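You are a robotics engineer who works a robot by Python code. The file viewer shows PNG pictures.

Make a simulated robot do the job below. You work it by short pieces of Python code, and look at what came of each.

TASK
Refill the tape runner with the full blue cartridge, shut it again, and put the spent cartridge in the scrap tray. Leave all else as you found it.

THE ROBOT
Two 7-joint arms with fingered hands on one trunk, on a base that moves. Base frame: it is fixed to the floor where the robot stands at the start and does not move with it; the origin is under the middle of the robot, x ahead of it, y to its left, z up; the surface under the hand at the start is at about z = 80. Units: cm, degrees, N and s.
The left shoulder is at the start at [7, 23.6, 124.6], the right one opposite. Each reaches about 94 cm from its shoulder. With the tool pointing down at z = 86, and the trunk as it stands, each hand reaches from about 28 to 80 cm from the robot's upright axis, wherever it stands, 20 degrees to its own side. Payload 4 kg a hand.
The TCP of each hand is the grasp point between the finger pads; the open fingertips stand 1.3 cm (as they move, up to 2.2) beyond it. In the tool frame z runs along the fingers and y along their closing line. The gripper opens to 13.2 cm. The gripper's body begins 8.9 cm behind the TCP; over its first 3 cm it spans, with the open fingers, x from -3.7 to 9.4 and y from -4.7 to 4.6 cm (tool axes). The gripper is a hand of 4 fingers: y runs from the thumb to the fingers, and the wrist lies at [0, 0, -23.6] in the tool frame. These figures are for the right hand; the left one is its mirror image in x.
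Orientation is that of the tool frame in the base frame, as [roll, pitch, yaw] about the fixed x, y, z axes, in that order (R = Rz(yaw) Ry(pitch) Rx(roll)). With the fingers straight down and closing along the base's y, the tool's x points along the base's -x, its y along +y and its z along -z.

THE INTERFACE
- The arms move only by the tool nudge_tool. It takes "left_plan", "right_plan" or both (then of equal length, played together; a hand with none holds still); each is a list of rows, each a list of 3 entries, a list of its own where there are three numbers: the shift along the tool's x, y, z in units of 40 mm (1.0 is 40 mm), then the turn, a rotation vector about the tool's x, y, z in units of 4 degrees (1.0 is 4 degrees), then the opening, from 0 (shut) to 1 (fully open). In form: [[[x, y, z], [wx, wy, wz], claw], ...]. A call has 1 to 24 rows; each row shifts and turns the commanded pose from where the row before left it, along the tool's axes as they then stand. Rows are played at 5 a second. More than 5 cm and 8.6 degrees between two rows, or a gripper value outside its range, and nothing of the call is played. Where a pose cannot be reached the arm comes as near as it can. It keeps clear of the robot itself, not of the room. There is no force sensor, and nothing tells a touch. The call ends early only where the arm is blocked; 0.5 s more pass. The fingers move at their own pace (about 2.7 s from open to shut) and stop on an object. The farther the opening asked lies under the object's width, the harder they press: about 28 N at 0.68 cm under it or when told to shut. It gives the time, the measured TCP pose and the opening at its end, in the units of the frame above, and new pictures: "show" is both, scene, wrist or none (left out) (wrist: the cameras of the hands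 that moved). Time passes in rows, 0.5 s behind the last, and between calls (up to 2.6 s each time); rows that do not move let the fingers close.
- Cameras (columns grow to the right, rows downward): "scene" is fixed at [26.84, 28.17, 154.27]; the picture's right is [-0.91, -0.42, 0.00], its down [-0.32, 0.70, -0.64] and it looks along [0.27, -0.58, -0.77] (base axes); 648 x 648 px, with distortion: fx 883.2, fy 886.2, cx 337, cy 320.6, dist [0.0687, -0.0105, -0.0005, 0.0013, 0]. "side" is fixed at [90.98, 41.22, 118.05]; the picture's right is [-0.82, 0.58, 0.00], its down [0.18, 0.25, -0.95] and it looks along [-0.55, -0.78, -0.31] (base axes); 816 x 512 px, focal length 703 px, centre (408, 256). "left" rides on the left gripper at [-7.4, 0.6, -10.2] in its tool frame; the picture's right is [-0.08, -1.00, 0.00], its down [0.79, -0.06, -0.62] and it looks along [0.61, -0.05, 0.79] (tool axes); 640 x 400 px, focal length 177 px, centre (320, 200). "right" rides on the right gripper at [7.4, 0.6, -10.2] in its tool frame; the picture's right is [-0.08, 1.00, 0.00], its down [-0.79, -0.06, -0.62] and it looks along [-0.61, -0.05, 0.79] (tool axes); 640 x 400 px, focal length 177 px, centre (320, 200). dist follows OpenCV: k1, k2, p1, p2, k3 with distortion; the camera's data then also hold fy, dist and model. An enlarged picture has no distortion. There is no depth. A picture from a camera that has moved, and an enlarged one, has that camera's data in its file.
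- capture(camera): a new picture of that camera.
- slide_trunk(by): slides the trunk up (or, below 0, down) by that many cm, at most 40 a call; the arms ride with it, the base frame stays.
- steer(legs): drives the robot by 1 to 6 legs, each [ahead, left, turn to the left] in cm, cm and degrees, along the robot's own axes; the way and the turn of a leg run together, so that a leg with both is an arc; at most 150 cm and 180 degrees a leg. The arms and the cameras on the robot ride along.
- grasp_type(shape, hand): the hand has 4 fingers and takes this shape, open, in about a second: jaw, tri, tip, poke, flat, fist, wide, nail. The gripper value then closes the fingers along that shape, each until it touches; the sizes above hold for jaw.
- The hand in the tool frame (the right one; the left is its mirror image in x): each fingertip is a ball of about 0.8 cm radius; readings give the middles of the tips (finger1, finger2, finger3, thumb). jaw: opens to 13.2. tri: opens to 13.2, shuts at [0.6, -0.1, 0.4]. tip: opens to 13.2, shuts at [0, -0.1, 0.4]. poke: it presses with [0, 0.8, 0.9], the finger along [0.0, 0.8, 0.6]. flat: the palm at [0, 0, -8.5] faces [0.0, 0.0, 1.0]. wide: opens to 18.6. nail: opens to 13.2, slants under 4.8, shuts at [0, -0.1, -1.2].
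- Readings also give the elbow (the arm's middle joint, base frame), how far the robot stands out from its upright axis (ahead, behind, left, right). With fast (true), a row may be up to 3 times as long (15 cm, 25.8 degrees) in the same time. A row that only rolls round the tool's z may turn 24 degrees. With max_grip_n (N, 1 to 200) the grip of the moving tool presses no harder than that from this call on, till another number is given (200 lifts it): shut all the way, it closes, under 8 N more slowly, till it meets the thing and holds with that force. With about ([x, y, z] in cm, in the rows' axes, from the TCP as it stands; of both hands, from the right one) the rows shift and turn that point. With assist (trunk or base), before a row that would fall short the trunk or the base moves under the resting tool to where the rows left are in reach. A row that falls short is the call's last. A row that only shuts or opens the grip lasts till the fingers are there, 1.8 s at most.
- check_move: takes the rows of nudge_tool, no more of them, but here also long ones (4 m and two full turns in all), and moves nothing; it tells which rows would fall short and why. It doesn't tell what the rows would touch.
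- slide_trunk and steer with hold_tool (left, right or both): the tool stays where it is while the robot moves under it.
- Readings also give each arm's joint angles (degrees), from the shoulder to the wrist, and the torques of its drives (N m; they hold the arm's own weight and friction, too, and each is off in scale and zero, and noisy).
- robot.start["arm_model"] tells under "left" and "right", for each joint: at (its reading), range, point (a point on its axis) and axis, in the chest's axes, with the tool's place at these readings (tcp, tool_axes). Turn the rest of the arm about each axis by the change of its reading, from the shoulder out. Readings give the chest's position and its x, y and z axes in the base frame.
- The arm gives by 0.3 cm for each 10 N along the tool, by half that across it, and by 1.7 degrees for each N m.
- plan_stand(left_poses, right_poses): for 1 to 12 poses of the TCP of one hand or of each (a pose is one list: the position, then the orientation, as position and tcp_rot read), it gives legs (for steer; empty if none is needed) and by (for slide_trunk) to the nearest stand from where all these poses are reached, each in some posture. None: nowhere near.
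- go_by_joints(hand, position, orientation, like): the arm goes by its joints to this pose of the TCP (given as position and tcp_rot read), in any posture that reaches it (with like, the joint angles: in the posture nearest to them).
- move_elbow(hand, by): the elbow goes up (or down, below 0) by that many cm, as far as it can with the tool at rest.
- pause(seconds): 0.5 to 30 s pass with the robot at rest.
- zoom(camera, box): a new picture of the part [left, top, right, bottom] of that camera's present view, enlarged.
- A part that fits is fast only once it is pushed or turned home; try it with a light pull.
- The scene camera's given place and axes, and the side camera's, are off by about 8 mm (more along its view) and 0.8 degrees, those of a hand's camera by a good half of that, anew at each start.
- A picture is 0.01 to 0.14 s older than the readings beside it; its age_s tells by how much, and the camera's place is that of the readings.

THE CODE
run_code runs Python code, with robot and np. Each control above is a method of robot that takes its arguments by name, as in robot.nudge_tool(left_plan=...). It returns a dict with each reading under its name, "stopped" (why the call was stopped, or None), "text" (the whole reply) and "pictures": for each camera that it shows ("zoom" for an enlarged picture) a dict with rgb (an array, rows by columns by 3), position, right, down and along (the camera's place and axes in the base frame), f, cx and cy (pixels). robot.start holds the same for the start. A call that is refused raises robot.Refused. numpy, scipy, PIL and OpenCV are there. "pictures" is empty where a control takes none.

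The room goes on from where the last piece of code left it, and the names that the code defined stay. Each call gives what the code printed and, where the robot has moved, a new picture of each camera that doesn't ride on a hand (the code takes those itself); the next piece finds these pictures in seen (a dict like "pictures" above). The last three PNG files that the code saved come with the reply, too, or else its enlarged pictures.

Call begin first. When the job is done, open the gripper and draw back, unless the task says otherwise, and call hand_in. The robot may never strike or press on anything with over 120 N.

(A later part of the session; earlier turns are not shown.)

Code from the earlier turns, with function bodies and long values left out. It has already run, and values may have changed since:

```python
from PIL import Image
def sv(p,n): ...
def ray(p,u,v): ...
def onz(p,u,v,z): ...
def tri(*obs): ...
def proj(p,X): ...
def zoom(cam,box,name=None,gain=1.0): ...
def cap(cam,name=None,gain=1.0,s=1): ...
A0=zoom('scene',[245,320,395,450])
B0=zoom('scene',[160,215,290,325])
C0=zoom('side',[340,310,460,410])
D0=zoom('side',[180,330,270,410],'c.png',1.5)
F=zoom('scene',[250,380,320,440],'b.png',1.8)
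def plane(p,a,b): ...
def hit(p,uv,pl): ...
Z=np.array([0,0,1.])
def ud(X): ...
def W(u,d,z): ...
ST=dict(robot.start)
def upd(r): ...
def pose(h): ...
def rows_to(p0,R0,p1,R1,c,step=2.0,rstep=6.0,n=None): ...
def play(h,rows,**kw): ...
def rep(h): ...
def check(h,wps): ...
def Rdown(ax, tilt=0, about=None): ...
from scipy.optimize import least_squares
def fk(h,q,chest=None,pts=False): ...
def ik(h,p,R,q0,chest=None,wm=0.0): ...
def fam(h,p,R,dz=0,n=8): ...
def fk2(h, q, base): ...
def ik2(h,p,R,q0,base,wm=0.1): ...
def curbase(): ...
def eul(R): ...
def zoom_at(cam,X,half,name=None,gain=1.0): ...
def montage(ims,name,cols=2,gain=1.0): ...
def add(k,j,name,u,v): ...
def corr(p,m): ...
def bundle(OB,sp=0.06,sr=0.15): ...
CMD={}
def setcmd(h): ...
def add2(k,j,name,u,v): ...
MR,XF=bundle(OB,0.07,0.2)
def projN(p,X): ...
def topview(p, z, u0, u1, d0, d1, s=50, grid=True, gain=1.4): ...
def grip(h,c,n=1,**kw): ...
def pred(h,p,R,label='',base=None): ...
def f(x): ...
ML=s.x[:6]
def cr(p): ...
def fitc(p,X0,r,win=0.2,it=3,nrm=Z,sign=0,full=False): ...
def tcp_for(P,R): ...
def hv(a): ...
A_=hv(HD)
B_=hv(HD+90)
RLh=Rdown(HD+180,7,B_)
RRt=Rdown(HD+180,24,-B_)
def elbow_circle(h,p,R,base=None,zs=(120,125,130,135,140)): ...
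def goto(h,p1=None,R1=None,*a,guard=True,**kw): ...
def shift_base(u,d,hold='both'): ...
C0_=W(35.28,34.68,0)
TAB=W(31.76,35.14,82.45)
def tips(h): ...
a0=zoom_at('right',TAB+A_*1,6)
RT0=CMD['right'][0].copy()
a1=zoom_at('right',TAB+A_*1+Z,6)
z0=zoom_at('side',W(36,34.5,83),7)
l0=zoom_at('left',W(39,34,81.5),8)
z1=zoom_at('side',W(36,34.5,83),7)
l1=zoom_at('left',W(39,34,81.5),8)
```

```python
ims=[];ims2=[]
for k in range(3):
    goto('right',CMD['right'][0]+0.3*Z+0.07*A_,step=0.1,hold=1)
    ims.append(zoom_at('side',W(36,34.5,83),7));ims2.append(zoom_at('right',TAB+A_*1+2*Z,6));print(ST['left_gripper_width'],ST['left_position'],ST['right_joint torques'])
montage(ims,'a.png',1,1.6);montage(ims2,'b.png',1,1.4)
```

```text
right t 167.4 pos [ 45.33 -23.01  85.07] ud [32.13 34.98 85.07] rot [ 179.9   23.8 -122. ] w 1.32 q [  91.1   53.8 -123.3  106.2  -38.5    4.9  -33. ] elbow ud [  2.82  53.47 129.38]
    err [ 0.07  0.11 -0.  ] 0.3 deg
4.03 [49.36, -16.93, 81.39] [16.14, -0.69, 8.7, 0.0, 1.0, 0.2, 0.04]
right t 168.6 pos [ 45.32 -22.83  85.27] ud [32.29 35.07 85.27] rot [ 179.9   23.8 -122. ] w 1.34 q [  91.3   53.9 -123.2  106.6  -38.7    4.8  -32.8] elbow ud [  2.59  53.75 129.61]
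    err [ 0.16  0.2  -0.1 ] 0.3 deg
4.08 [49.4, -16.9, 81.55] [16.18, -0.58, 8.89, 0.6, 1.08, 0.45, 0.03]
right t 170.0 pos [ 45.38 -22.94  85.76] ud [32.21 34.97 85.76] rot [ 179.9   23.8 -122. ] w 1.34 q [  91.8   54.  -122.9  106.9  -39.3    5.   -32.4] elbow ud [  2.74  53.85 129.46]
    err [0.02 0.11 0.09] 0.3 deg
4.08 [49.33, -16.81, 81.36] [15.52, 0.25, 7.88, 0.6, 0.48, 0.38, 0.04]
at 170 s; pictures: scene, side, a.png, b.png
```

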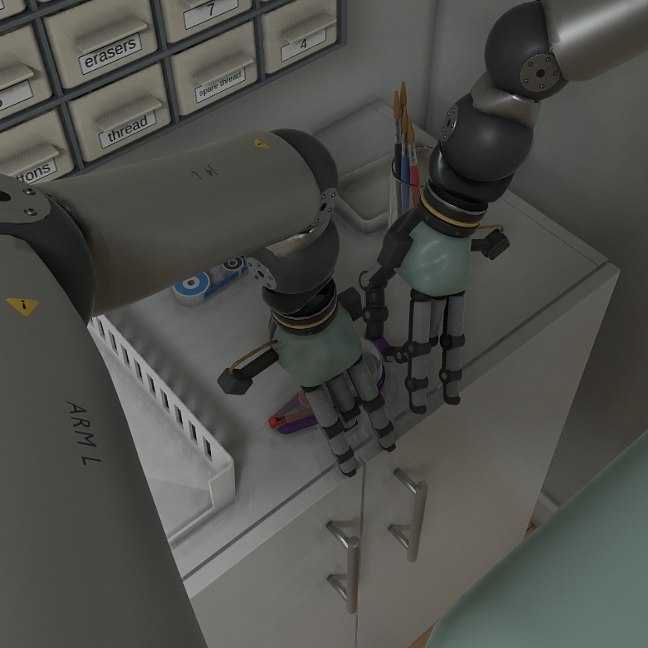

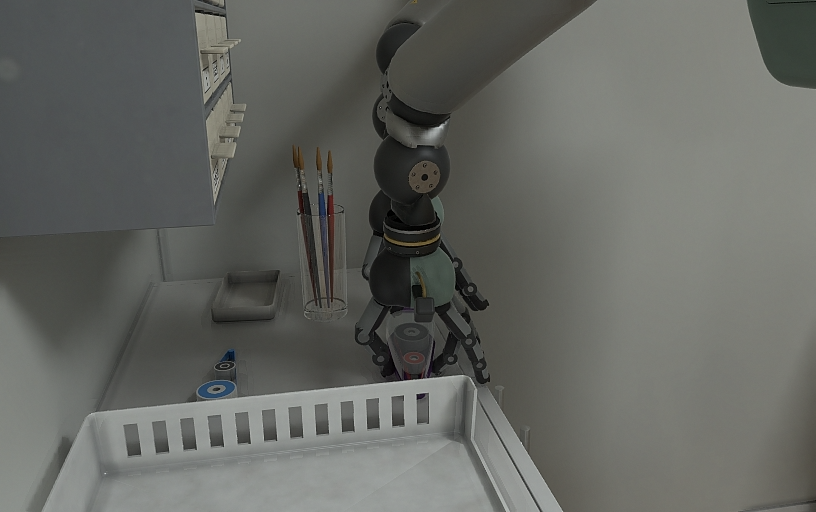

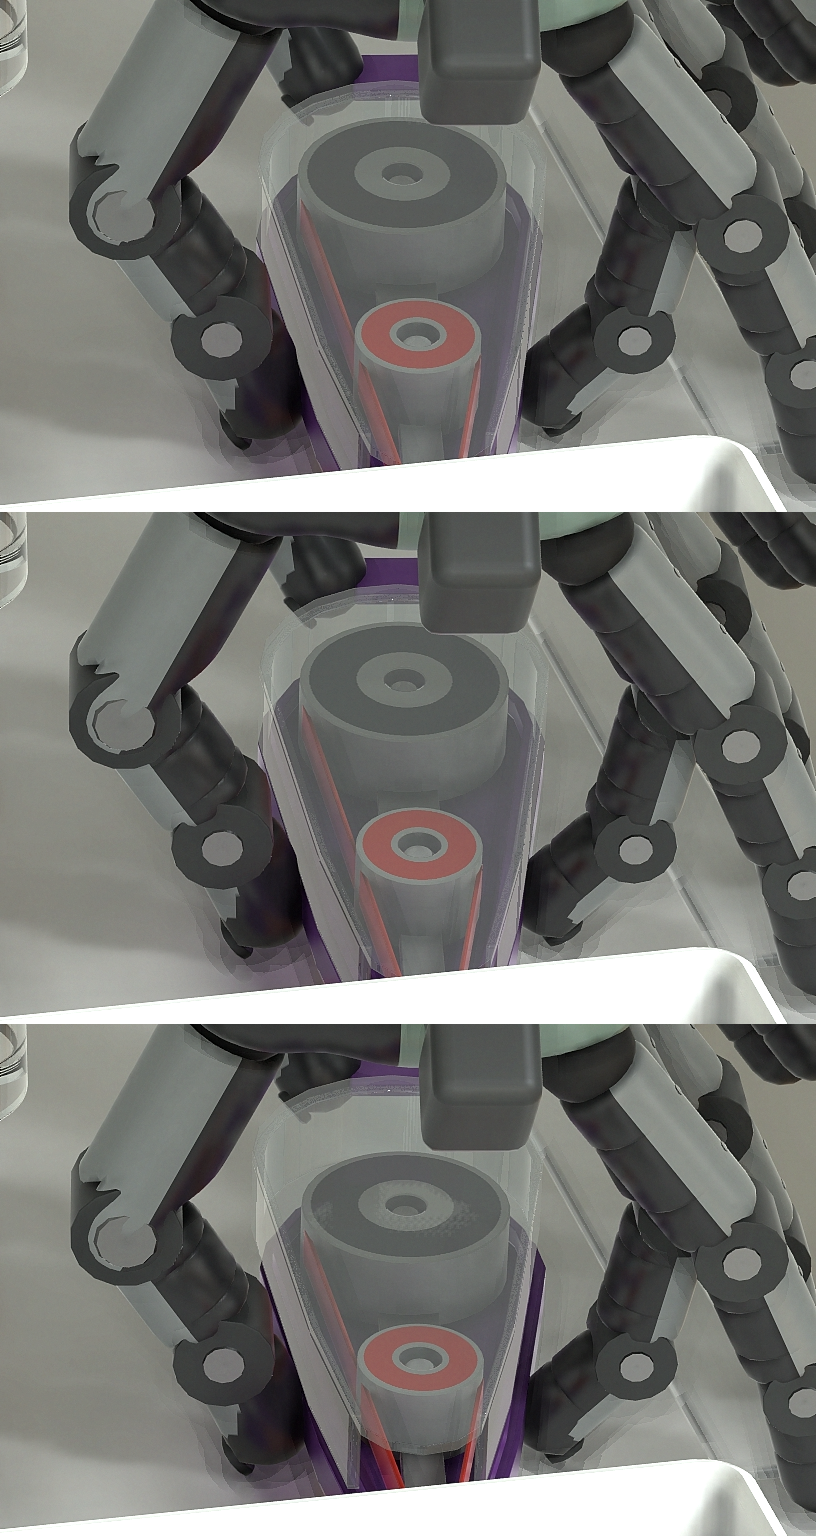

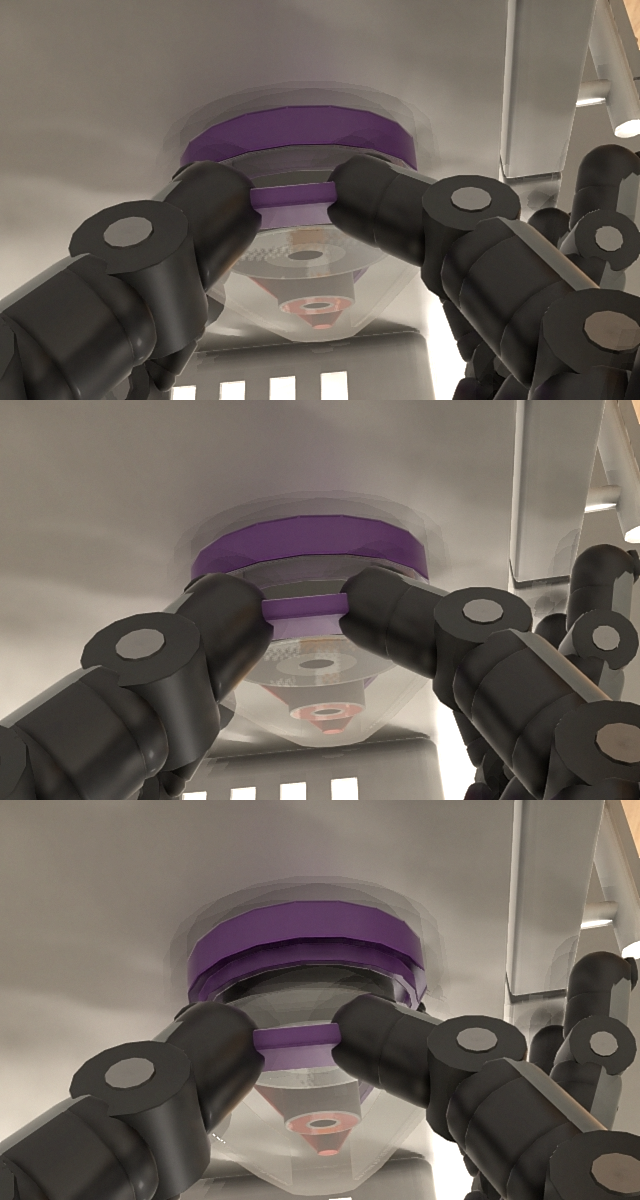

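```python
print(tips('left'))
goto('right',CMD['right'][0]+0.5*Z,step=0.15,hold=1)
z0=zoom('scene',[260,330,410,450])
grip('left',0.0,4,max_grip_n=2)
grip('left',0.36,3)
grip('left',0.52,3)
z1=zoom('scene',[260,330,410,450]);montage([z0,z1],'a.png',2,1.7)
z=zoom_at('side',W(36,34.5,83),8,'b.png',1.6);l=zoom_at('left',W(39,34,82.5),12,'c.png',1.5)
```

```text
[[42.61 41.23 80.71]
 [39.75 36.62 80.98]
 [38.1  42.   81.2 ]
 [39.   31.09 81.  ]]
right t 171.1 pos [ 45.34 -22.94  86.2 ] ud [32.2 35.  86.2] rot [ 179.9   23.8 -122. ] w 1.34 q [  92.3   54.3 -122.7  107.4  -39.8    5.1  -32.1] elbow ud [  2.45  53.99 129.78]
    err [-0.    0.14  0.03] 0.3 deg
left c 0.000 w 4.09 [[-2.28, 8.54, -0.02], [-0.05, 2.95, 0.47], [2.31, 8.55, -0.05], [-0.07, -2.98, 0.44]]
left c 0.360 w 4.86 [[-2.28, 8.49, 0.12], [-0.1, 3.13, 0.54], [2.31, 8.55, -0.05], [0.03, -3.42, 0.3]]
left c 0.520 w 7.15 [[-2.31, 10.11, -1.02], [0.0, 4.52, 0.58], [2.35, 10.28, -1.17], [0.05, -4.41, 0.29]]
at 175 s; pictures: scene, side, a.png, b.png, c.png
```

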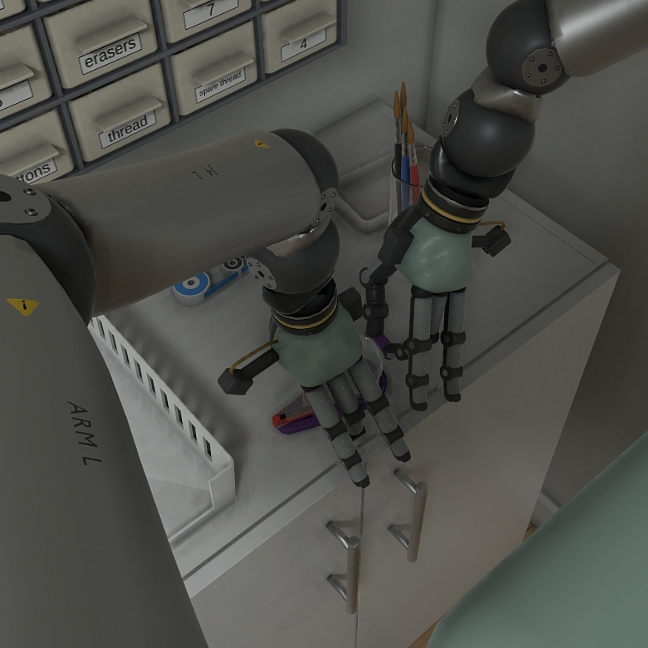

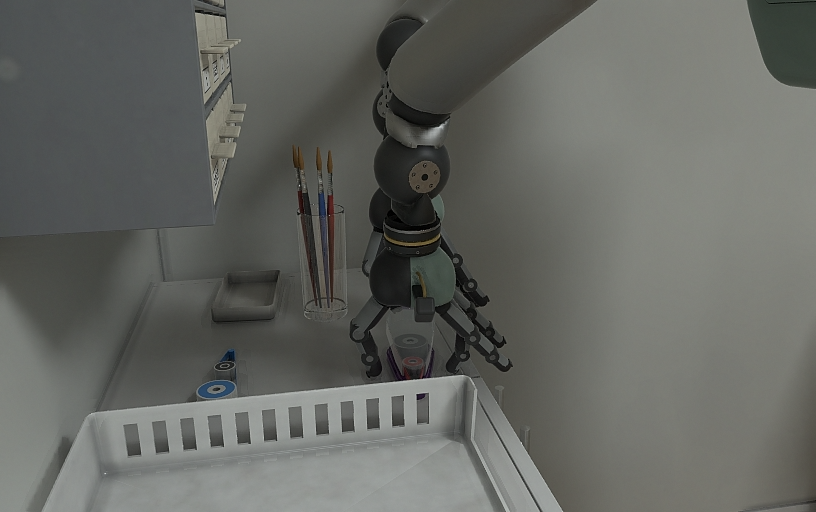

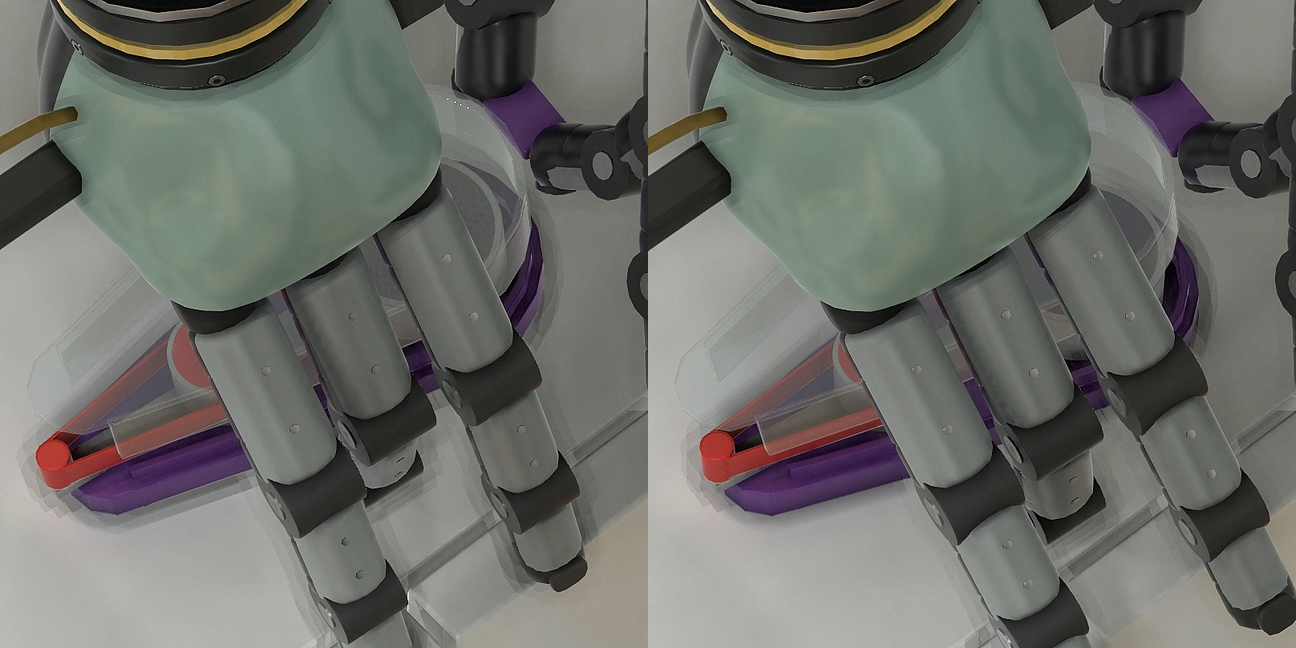

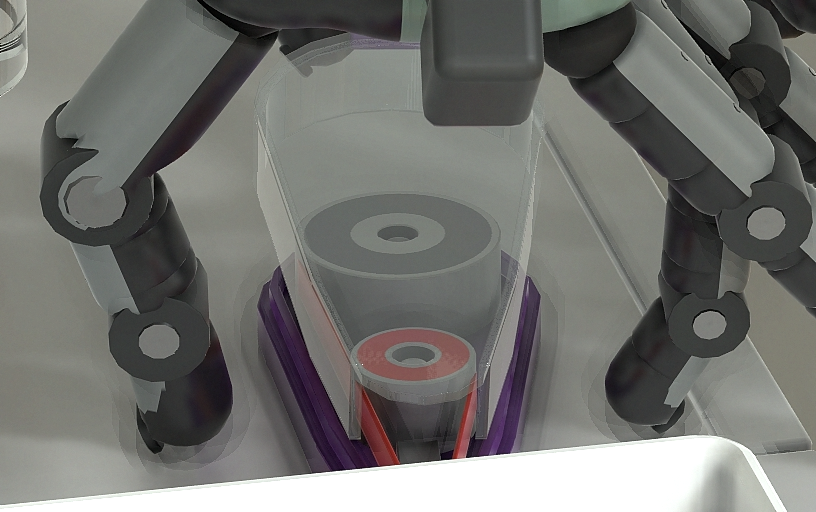

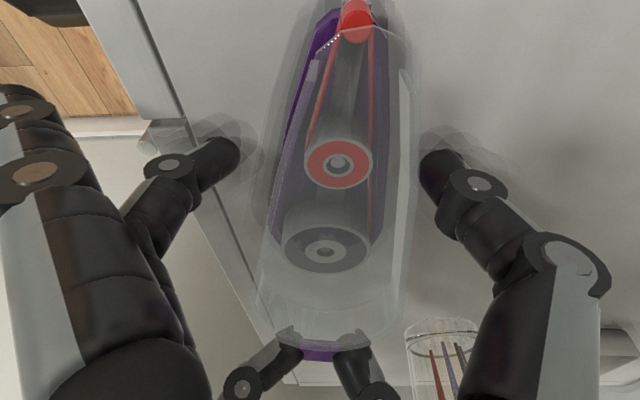

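```python
def calfix(obs):
    def f(m): return np.r_[np.concatenate([(proj(corr(p,m),XF[n_])-[u,v])/(p['f']/90*0.04) for p,n_,u,v in obs]),m/[.8,.8,1.2,.8,.8,.8]]
    s=least_squares(f,np.zeros(6));print(s.x,np.round(s.fun[:-6]*0.04,2));return s.x
MS=calfix([(A0,'rb',422,228),(A0,'rs',245,343),(A0,'rt',91,453),(A0,'t1',529,116),(A0,'t2',574,158),(B0,'bb',155,386),(B0,'bs',362,288),(B0,'bt',530,215)])
MD=calfix([(C0,'rb',375,172),(C0,'rs',412,278),(C0,'t1',314,95),(C0,'t2',387,91),(D0,'bb',353,379),(D0,'bs',407,229),(D0,'bt',449,130)])
def cr(p): return corr(p,{'right':MR,'left':ML,'scene':MS,'side':MD}[p['cam']])
z1['cam']='scene'
print('skirt front bottom now',ud(tri((cr(z1),118,457),(cr(z),481,440))[0]),tri((cr(z1),118,457),(cr(z),481,440))[1])
F['cam']='scene';print('seated corner',ud(onz(cr(F),322,442,80.85)))
print(tips('right'))
```

```text
[-0.16 -0.07 -0.45 -0.27 -0.05 -0.36] [ 0.03 -0.02 -0.    0.04 -0.02 -0.01 -0.01 -0.02  0.01  0.02  0.02  0.
  0.   -0.01 -0.02  0.02]
[ 0.87 -0.15  0.23 -0.52 -0.58  0.51] [ 0.03 -0.01 -0.01  0.03 -0.01  0.04  0.   -0.06  0.04 -0.04 -0.01  0.01
 -0.04  0.03]
skirt front bottom now [44.27 34.13 82.61] [0.04, 0.04]
seated corner [43.96 33.24 80.85]
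[[31.27 43.69 85.26]
 [32.62 36.31 85.73]
 [35.48 43.04 87.13]
 [32.08 33.41 85.94]]
at 175 s; pictures: none, as the robot has not moved
```

```python
HC=57.0;RLc=Rdown(HC+180,7.6,hv(HC+90))
GP=W(38.75,33.84,84.5)
goto('left',tcp_for(GP,RLc),RLc,step=0.6,hold=1)
print(tips('left'))
z=zoom_at('side',W(37,34.2,85),9,'a.png',1.6);l=zoom_at('left',W(39,34,85),12,'b.png',1.5);s_=zoom('scene',[250,250,470,450],'c.png',1.6)
```

```text
left t 177.3 pos [ 49.01 -17.18  84.97] ud [38.95 34.   84.97] rot [ 180.    -7.5 -123.3] w 6.78 q [  88.2   -9.8 -116.8   70.7  -56.9    8.8  -15.5] elbow ud [ 67.85  42.65 128.21]
    err [0.13 0.09 0.01] 0.3 deg
[[42.85 43.25 85.44]
 [39.56 38.2  84.5 ]
 [38.56 44.36 86.51]
 [38.22 29.72 84.66]]
at 177 s; pictures: scene, side, a.png, b.png, c.png
```

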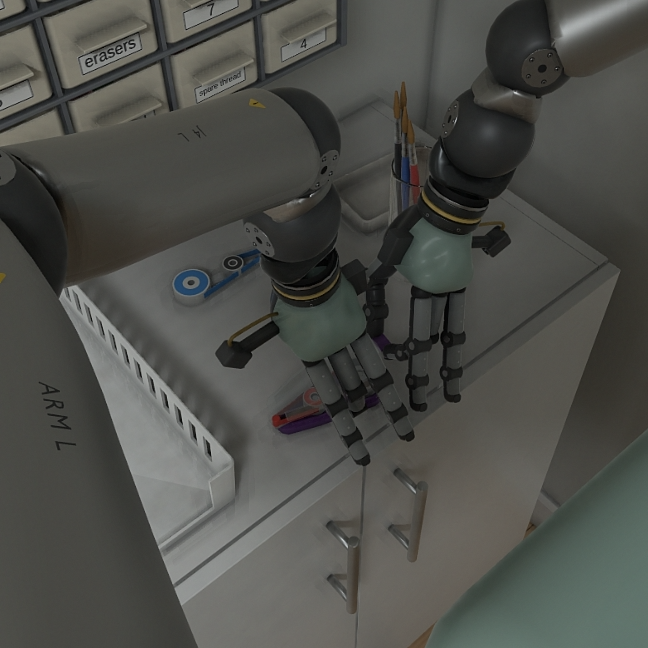

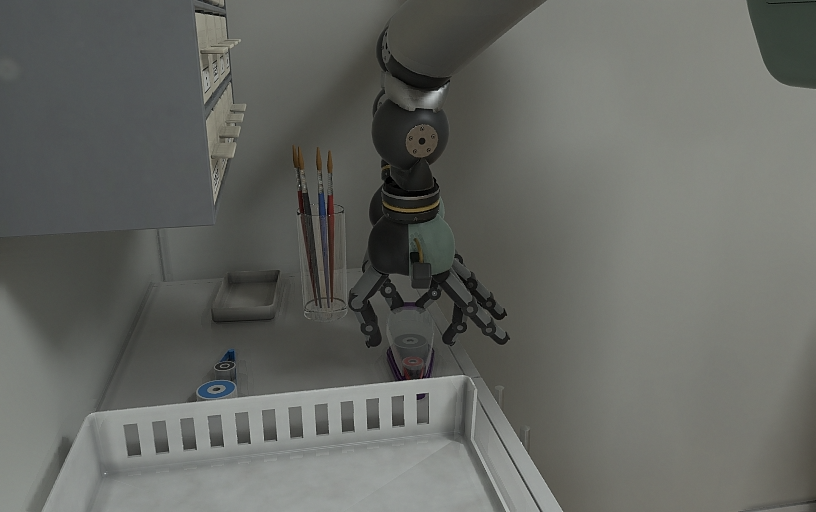

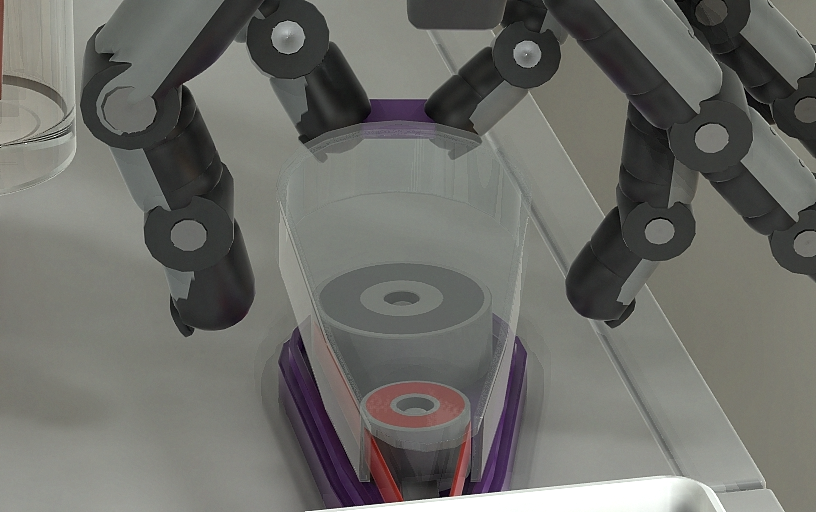

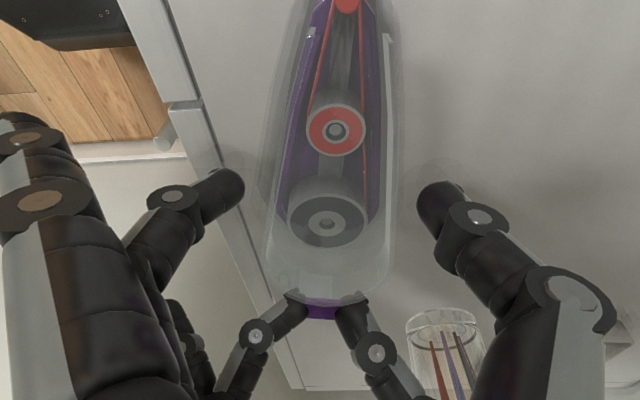

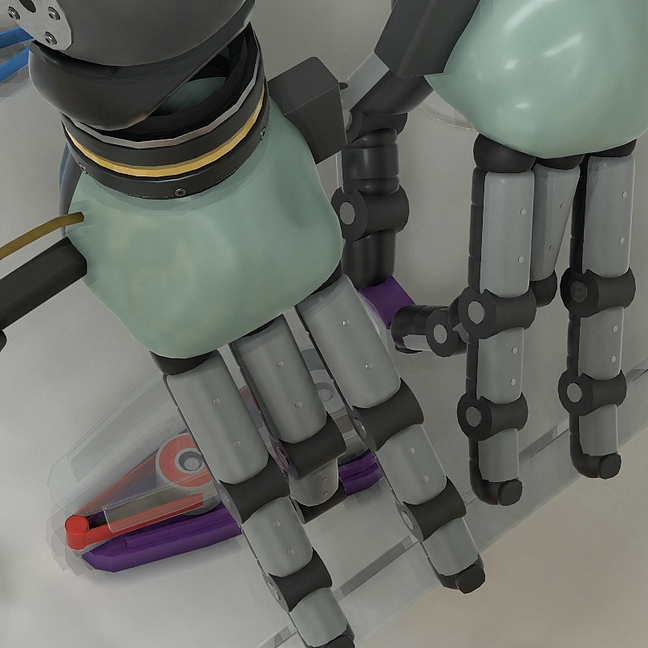

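```python
grip('left',0.0,5,max_grip_n=14)
grip('right',0.28,3)
goto('left',CMD['left'][0]+1.2*Z+1.0*A_,step=0.5,q=True)
goto('left',CMD['left'][0]+5*Z+3*A_,step=1,q=True)
goto('left',W(46,33,92),Rdown(HC+180),step=1,rstep=3,hold=1)
l=zoom_at('left',pose('left')[0]-Z*0.2,12,'a.png',1.5)
z=zoom_at('side',pose('left')[0],10,'b.png',1.6)
s_=zoom_at('scene',pose('left')[0]-2*Z,10,'c.png',1.6)
```

```text
left c 0.000 w 4.32 [[-2.3, 8.51, 0.12], [0.03, 2.86, 0.52], [2.35, 7.8, 0.28], [0.03, -3.17, 0.25]]
right c 0.280 w 3.72 [[2.23, 10.15, -1.17], [-0.01, 2.7, 0.43], [-2.36, 10.21, -1.24], [-0.01, -2.75, 0.41]]
left t 187.0 pos [ 52.81 -11.15  91.96] ud [46.01 32.98 91.96] rot [-179.8   -0.1 -123.3] w 4.31 q [  97.7   -3.  -114.9   82.4  -65.6   10.5  -12.9] elbow ud [ 71.6   41.55 134.  ]
    err [ 0.01 -0.02 -0.04] 0.4 deg
at 187 s; pictures: scene, side, a.png, b.png, c.png
```

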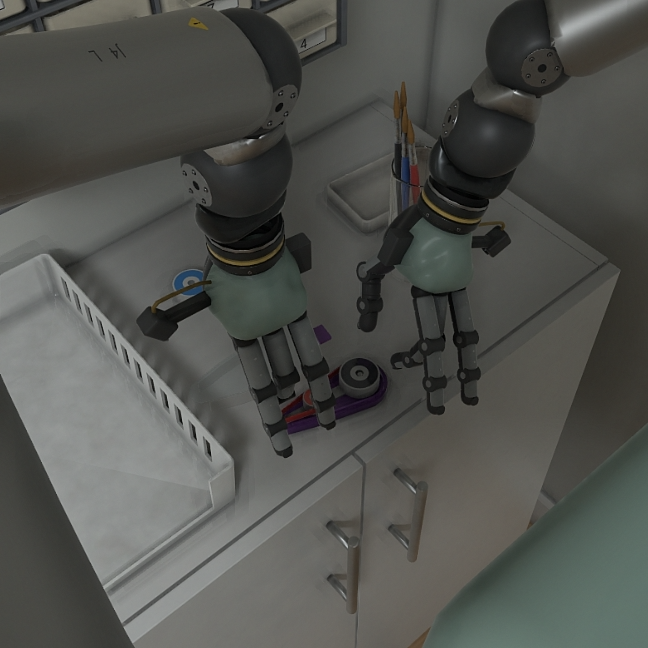

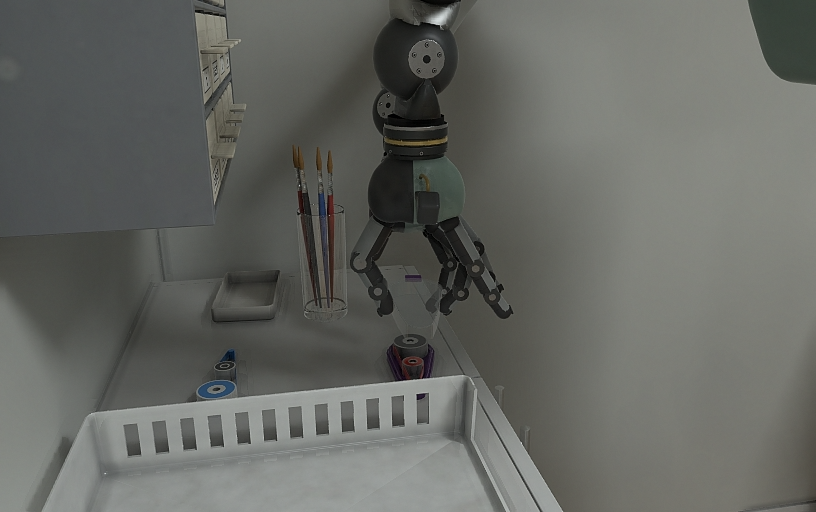

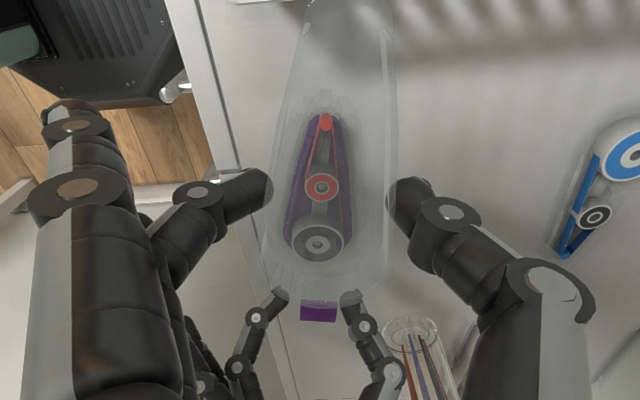

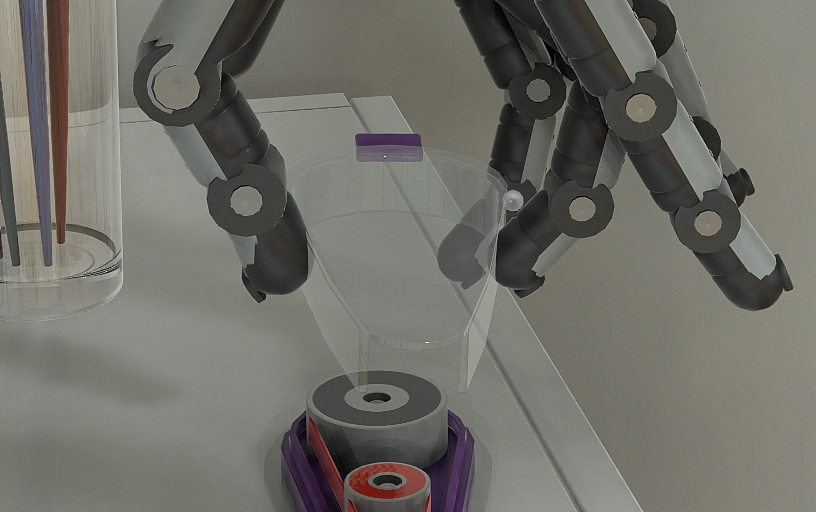

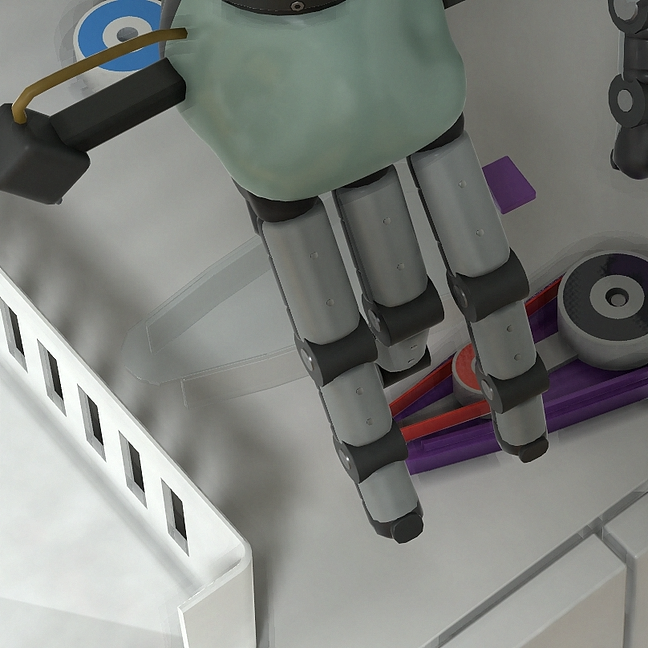

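```python
goto('left',W(68,39,94),step=2)
goto('right',CMD['right'][0]+1.5*Z+2*A_,step=1,q=True)
goto('right',W(35.3,34.6,87),Rdown(238),c=0.45,step=1,rstep=4,hold=1)
def meas_cart(p,Xb,Xs,wb=0.35,ws=0.3):
    a=fitc(p,Xb,0.945,wb,sign=-1);a2=fitc(p,a[0],1.885,0.1,sign=1);b=fitc(p,Xs,1.06,ws,sign=1)
    v=b[0]-a[0];print('big',ud(a[0]),np.round(a[1:],3),np.round(a2[1:],3),'small',ud(b[0]),np.round(b[1:],3),'len %.3f hd %.2f'%(np.linalg.norm(v[:2]),np.degrees(np.arctan2(v[1],v[0]))))
    return a[0],b[0]
p=cr(zoom_at('right',W(38,34,82),12,'a.png',1.4))
Xb,Xs=meas_cart(p,W(35.3,34.5,82.48),W(40.6,33.7,82.46),0.45,0.4)
Image.fromarray(topview(p,82.48,30,47,29,39,60)).save('b.png')
s_=zoom_at('scene',W(39,34,81.5),8,'c.png',1.7)
```

```text
left t 189.9 pos [56.48 11.54 93.83] ud [68.23 38.87 93.83] rot [ 179.7    0.  -123.3] w 4.31 q [ 105.6   33.2 -120.2  118.4  -65.1    1.6  -17. ] elbow ud [ 92.99  46.31 137.16]
    err [ 0.23 -0.13 -0.17] 0.4 deg
right t 193.0 pos [ 46.99 -20.09  86.92] ud [35.47 34.66 86.92] rot [-179.7    0.  -121.8] w 5.84 q [  95.2   31.4 -121.8  104.2  -60.6   -3.1  -11.5] elbow ud [ 13.35  45.6  132.43]
    err [ 0.17  0.06 -0.08] 0.4 deg
big [35.12 34.49 82.48] [0.95 1.  ] [1.89 1.  ] small [40.42 33.73 82.46] [1.05 0.94] len 5.351 hd 57.85
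at 193 s; pictures: scene, side, a.png, b.png, c.png
```

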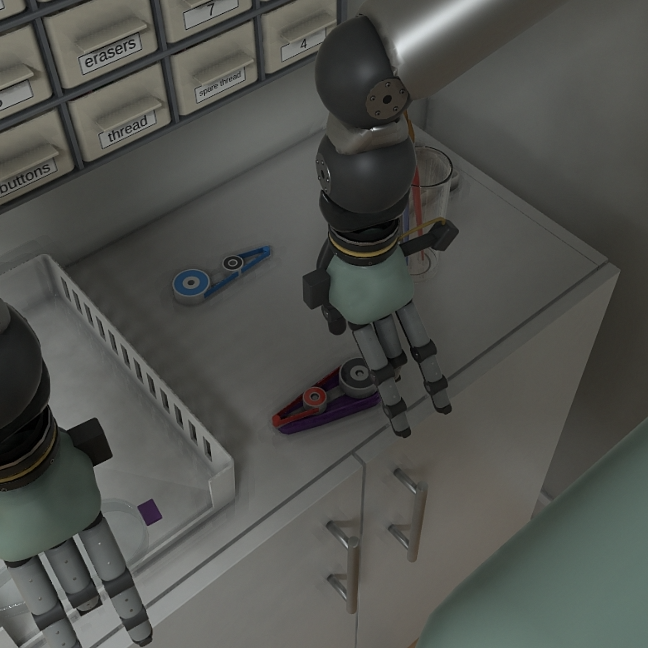

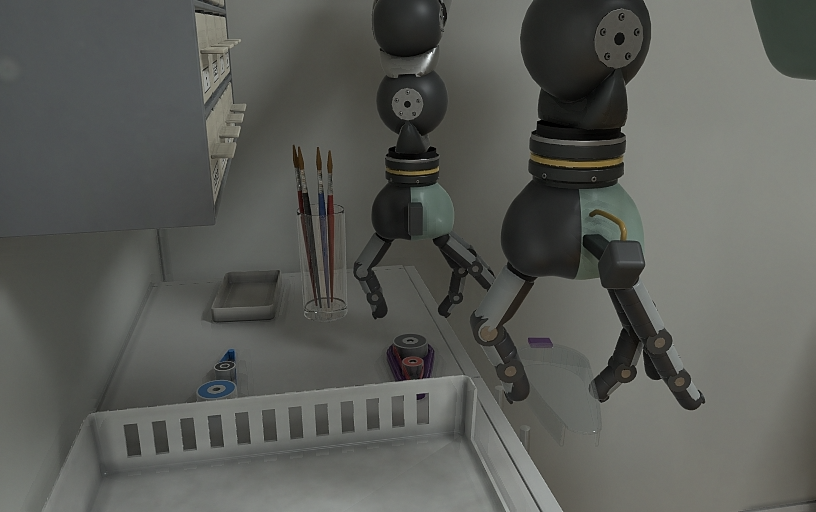

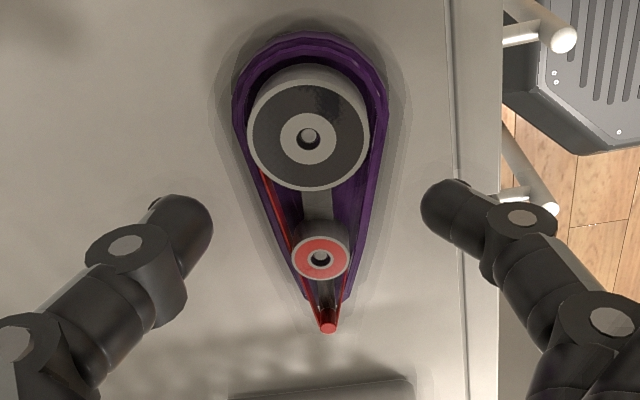

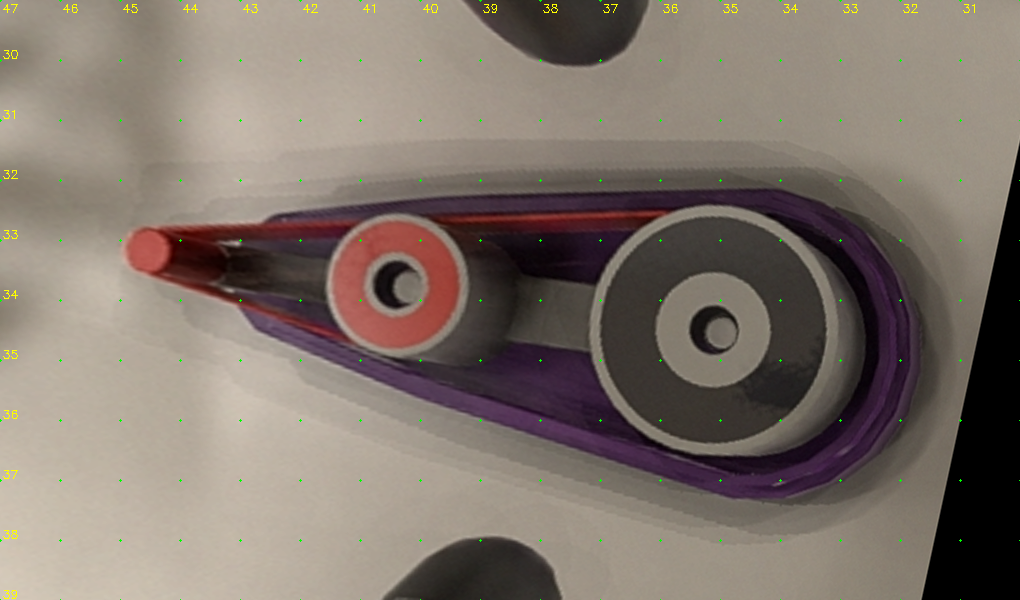

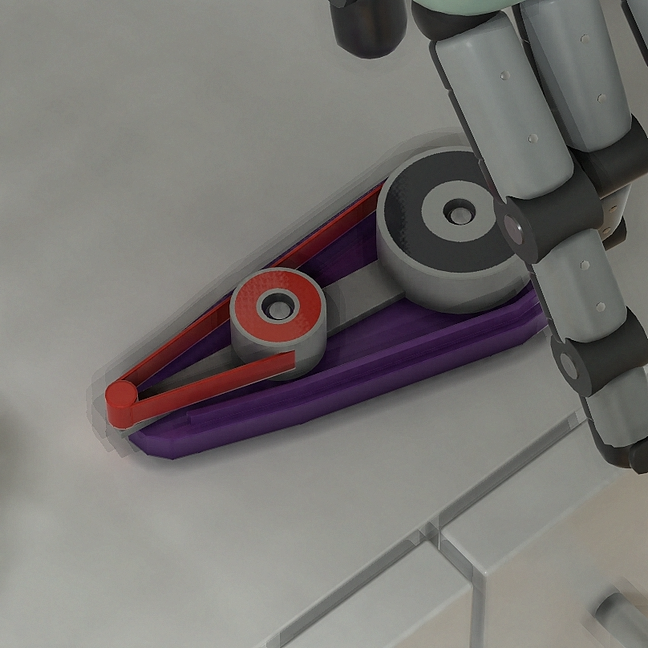

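```python
def servo_xy(h,X,z,R=None,**kw):
    # bring the pinch centre over X (measured with the present reading), TCP height z
    pm,Rm=pose(h);pc,Rc=CMD[h];R=Rc if R is None else R
    t=tcp_for(X,R)+(pc-pm);t[2]=z
    return goto(h,t,R,**kw)
servo_xy('right',Xb,84.2,Rdown(237.9),step=0.8,hold=1)
p=cr(zoom_at('right',W(37,34,82),10))
Xb,Xs=meas_cart(p,Xb,Xs)
servo_xy('right',Xb,82.6,step=0.5,hold=1)
p=cr(zoom_at('right',W(37,34,82),10,'a.png',1.4))
Xb,Xs=meas_cart(p,Xb,Xs);print(tips('right'))
z=zoom_at('side',W(35,34.5,82.5),6,'b.png',1.7)
```

```text
right t 194.2 pos [ 46.92 -20.42  84.31] ud [35.14 34.59 84.31] rot [-179.7    0.  -121.8] w 5.84 q [  92.1   30.9 -122.7  101.4  -58.4   -4.7  -13.7] elbow ud [ 13.42  45.21 130.99]
    err [0.18 0.07 0.11] 0.4 deg
big [35.11 34.32 82.48] [0.95 1.  ] [1.88 1.  ] small [40.38 33.55 82.46] [1.05 0.9 ] len 5.322 hd 57.69
right t 195.3 pos [ 46.88 -20.54  82.68] ud [35.02 34.57 82.68] rot [-179.7    0.  -121.8] w 5.84 q [  90.2   30.2 -123.2   99.3  -57.    -5.4  -14.9] elbow ud [ 13.81  45.41 129.55]
    err [0.08 0.25 0.08] 0.4 deg
big [35.02 34.47 82.48] [0.95 1.  ] [1.89 0.99] small [40.48 33.66 82.46] [1.19 0.46] len 5.524 hd 57.60
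[[34.18 44.94 83.8 ]
 [35.51 38.23 82.2 ]
 [38.74 44.38 83.87]
 [34.44 30.7  82.34]]
at 195 s; pictures: scene, side, a.png, b.png
```

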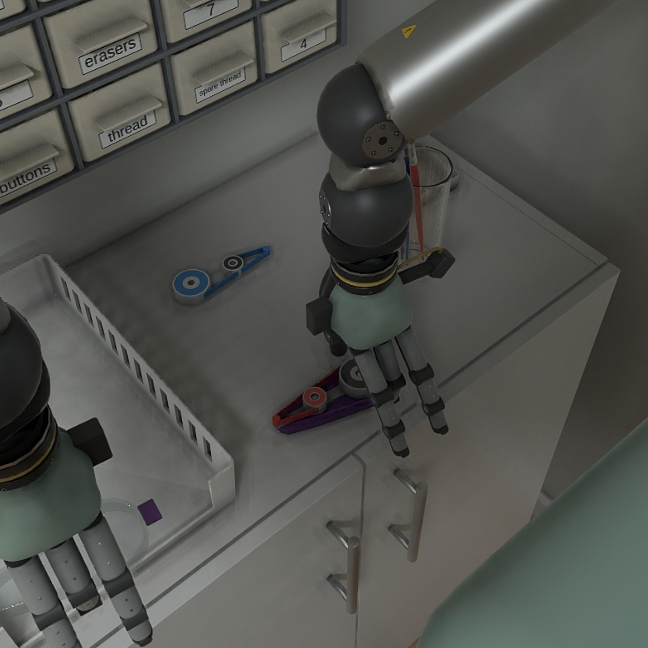

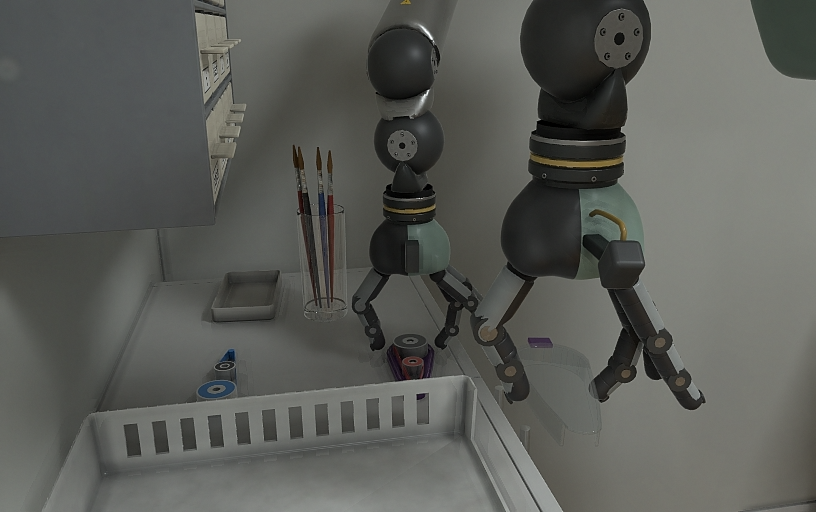

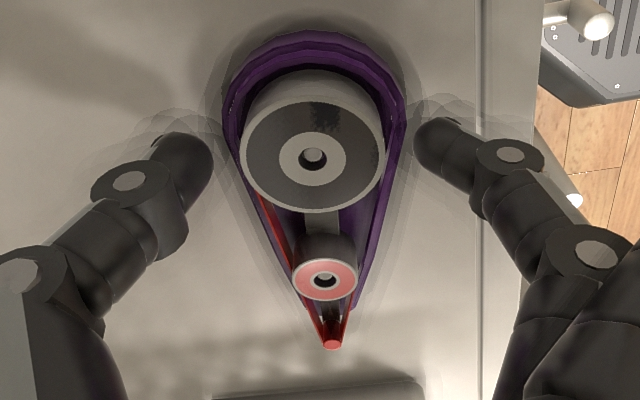

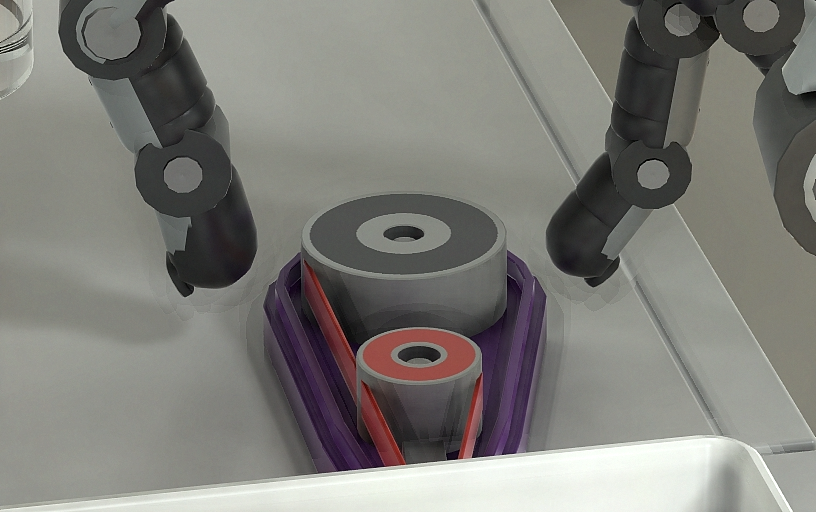

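```python
grip('right',0.0,4,max_grip_n=14)
z0=zoom_at('side',W(35,34.5,82.5),6);r0=zoom_at('right',W(37,34,82),10)
SP0=CMD['right'][0].copy()
goto('right',SP0+0.6*Z,step=0.15,hold=1)
z1=zoom_at('side',W(35,34.5,82.5),6);r1=zoom_at('right',W(37,34,82.5),10)
montage([z0,z1],'a.png',1,1.7);montage([r0,r1],'b.png',1,1.4)
s_=zoom_at('scene',W(39,34,81.5),8,'c.png',1.7)
```

```text
right c 0.000 w 3.65 [[2.26, 7.99, 0.14], [0.03, 2.66, 0.51], [-2.29, 8.12, 0.24], [-0.06, -2.8, 0.28]]
right t 198.7 pos [ 47.01 -20.56  83.22] ud [35.05 34.45 83.22] rot [-179.7    0.  -121.8] w 3.63 q [  90.8   30.5 -122.9  100.   -57.7   -5.2  -14.5] elbow ud [ 13.58  45.4  130.08]
    err [0.11 0.12 0.02] 0.4 deg
at 199 s; pictures: scene, side, a.png, b.png, c.png
```

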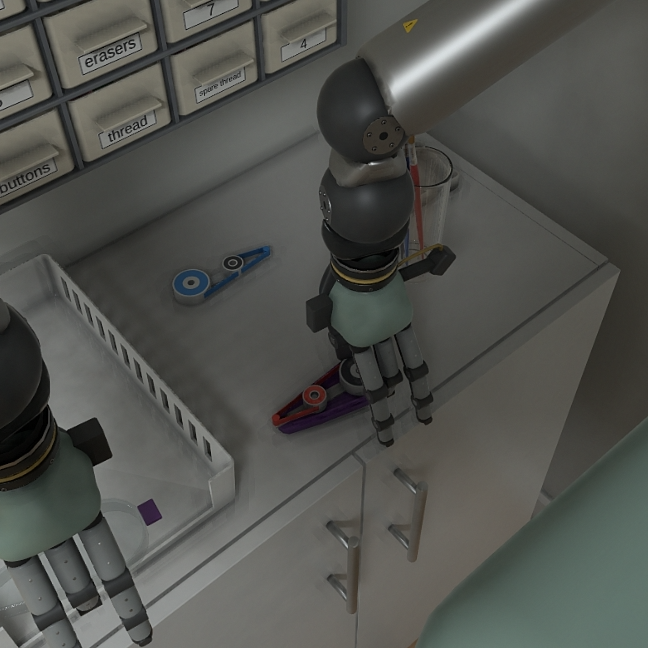

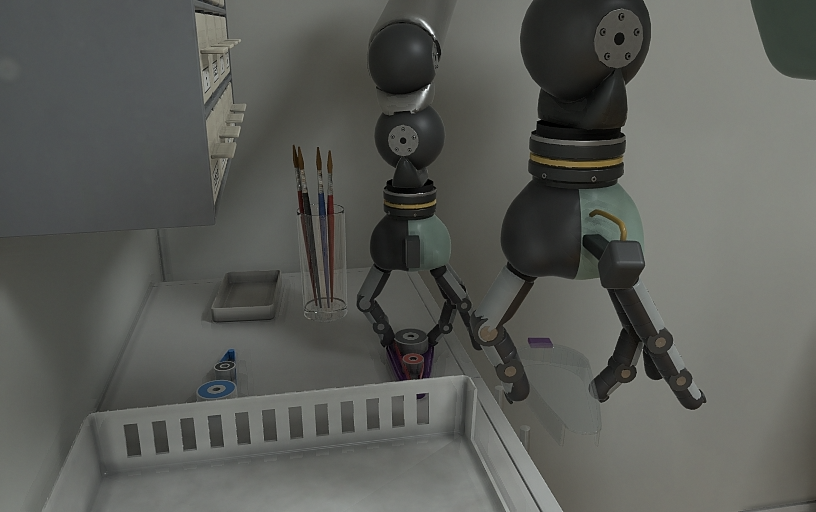

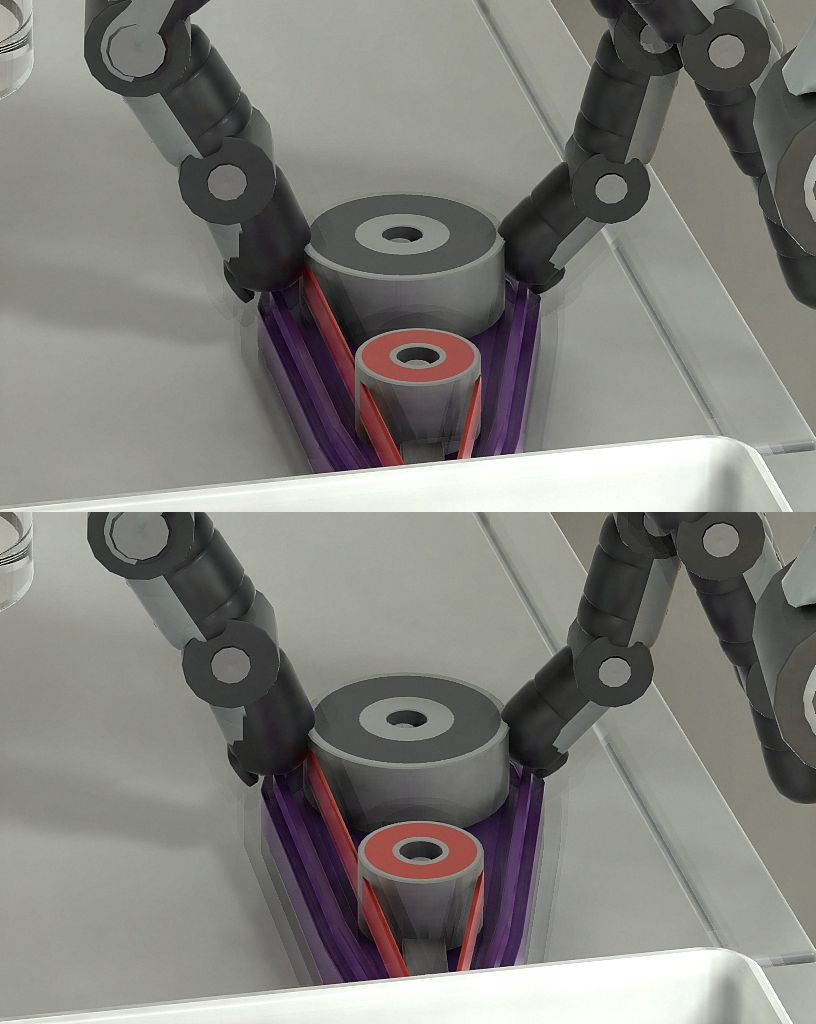

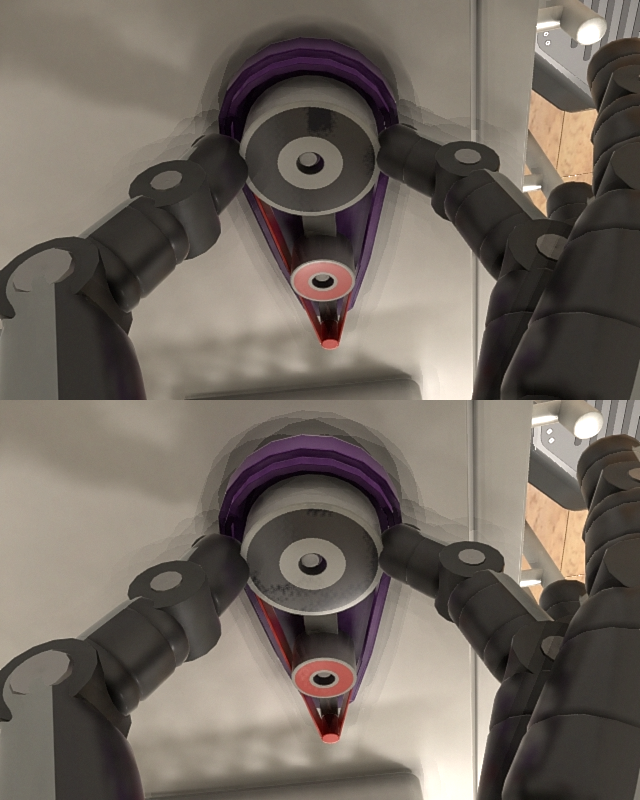

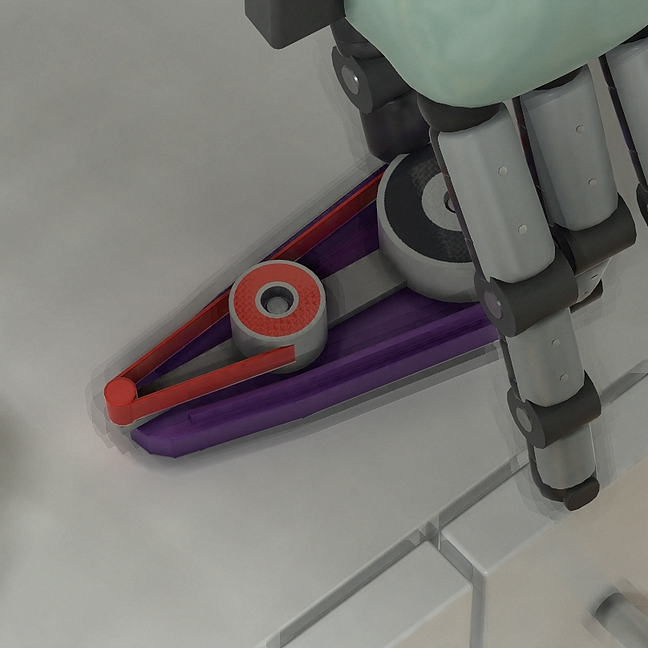

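```python
a=zoom_at('side',W(35.3,32,82.3),2);b=zoom_at('side',W(35.3,37,82.3),2);montage([a,b],'a.png',1,2.0)
a=zoom_at('right',W(35,34.4,82.3),4.5);b=zoom_at('right',W(40.4,33.7,82.5),4);montage([a,b],'b.png',1,1.6)
l=zoom_at('left',W(38,34,82),8,'c.png',1.6)
```

```text
at 199 s; pictures: a.png, b.png, c.png
```

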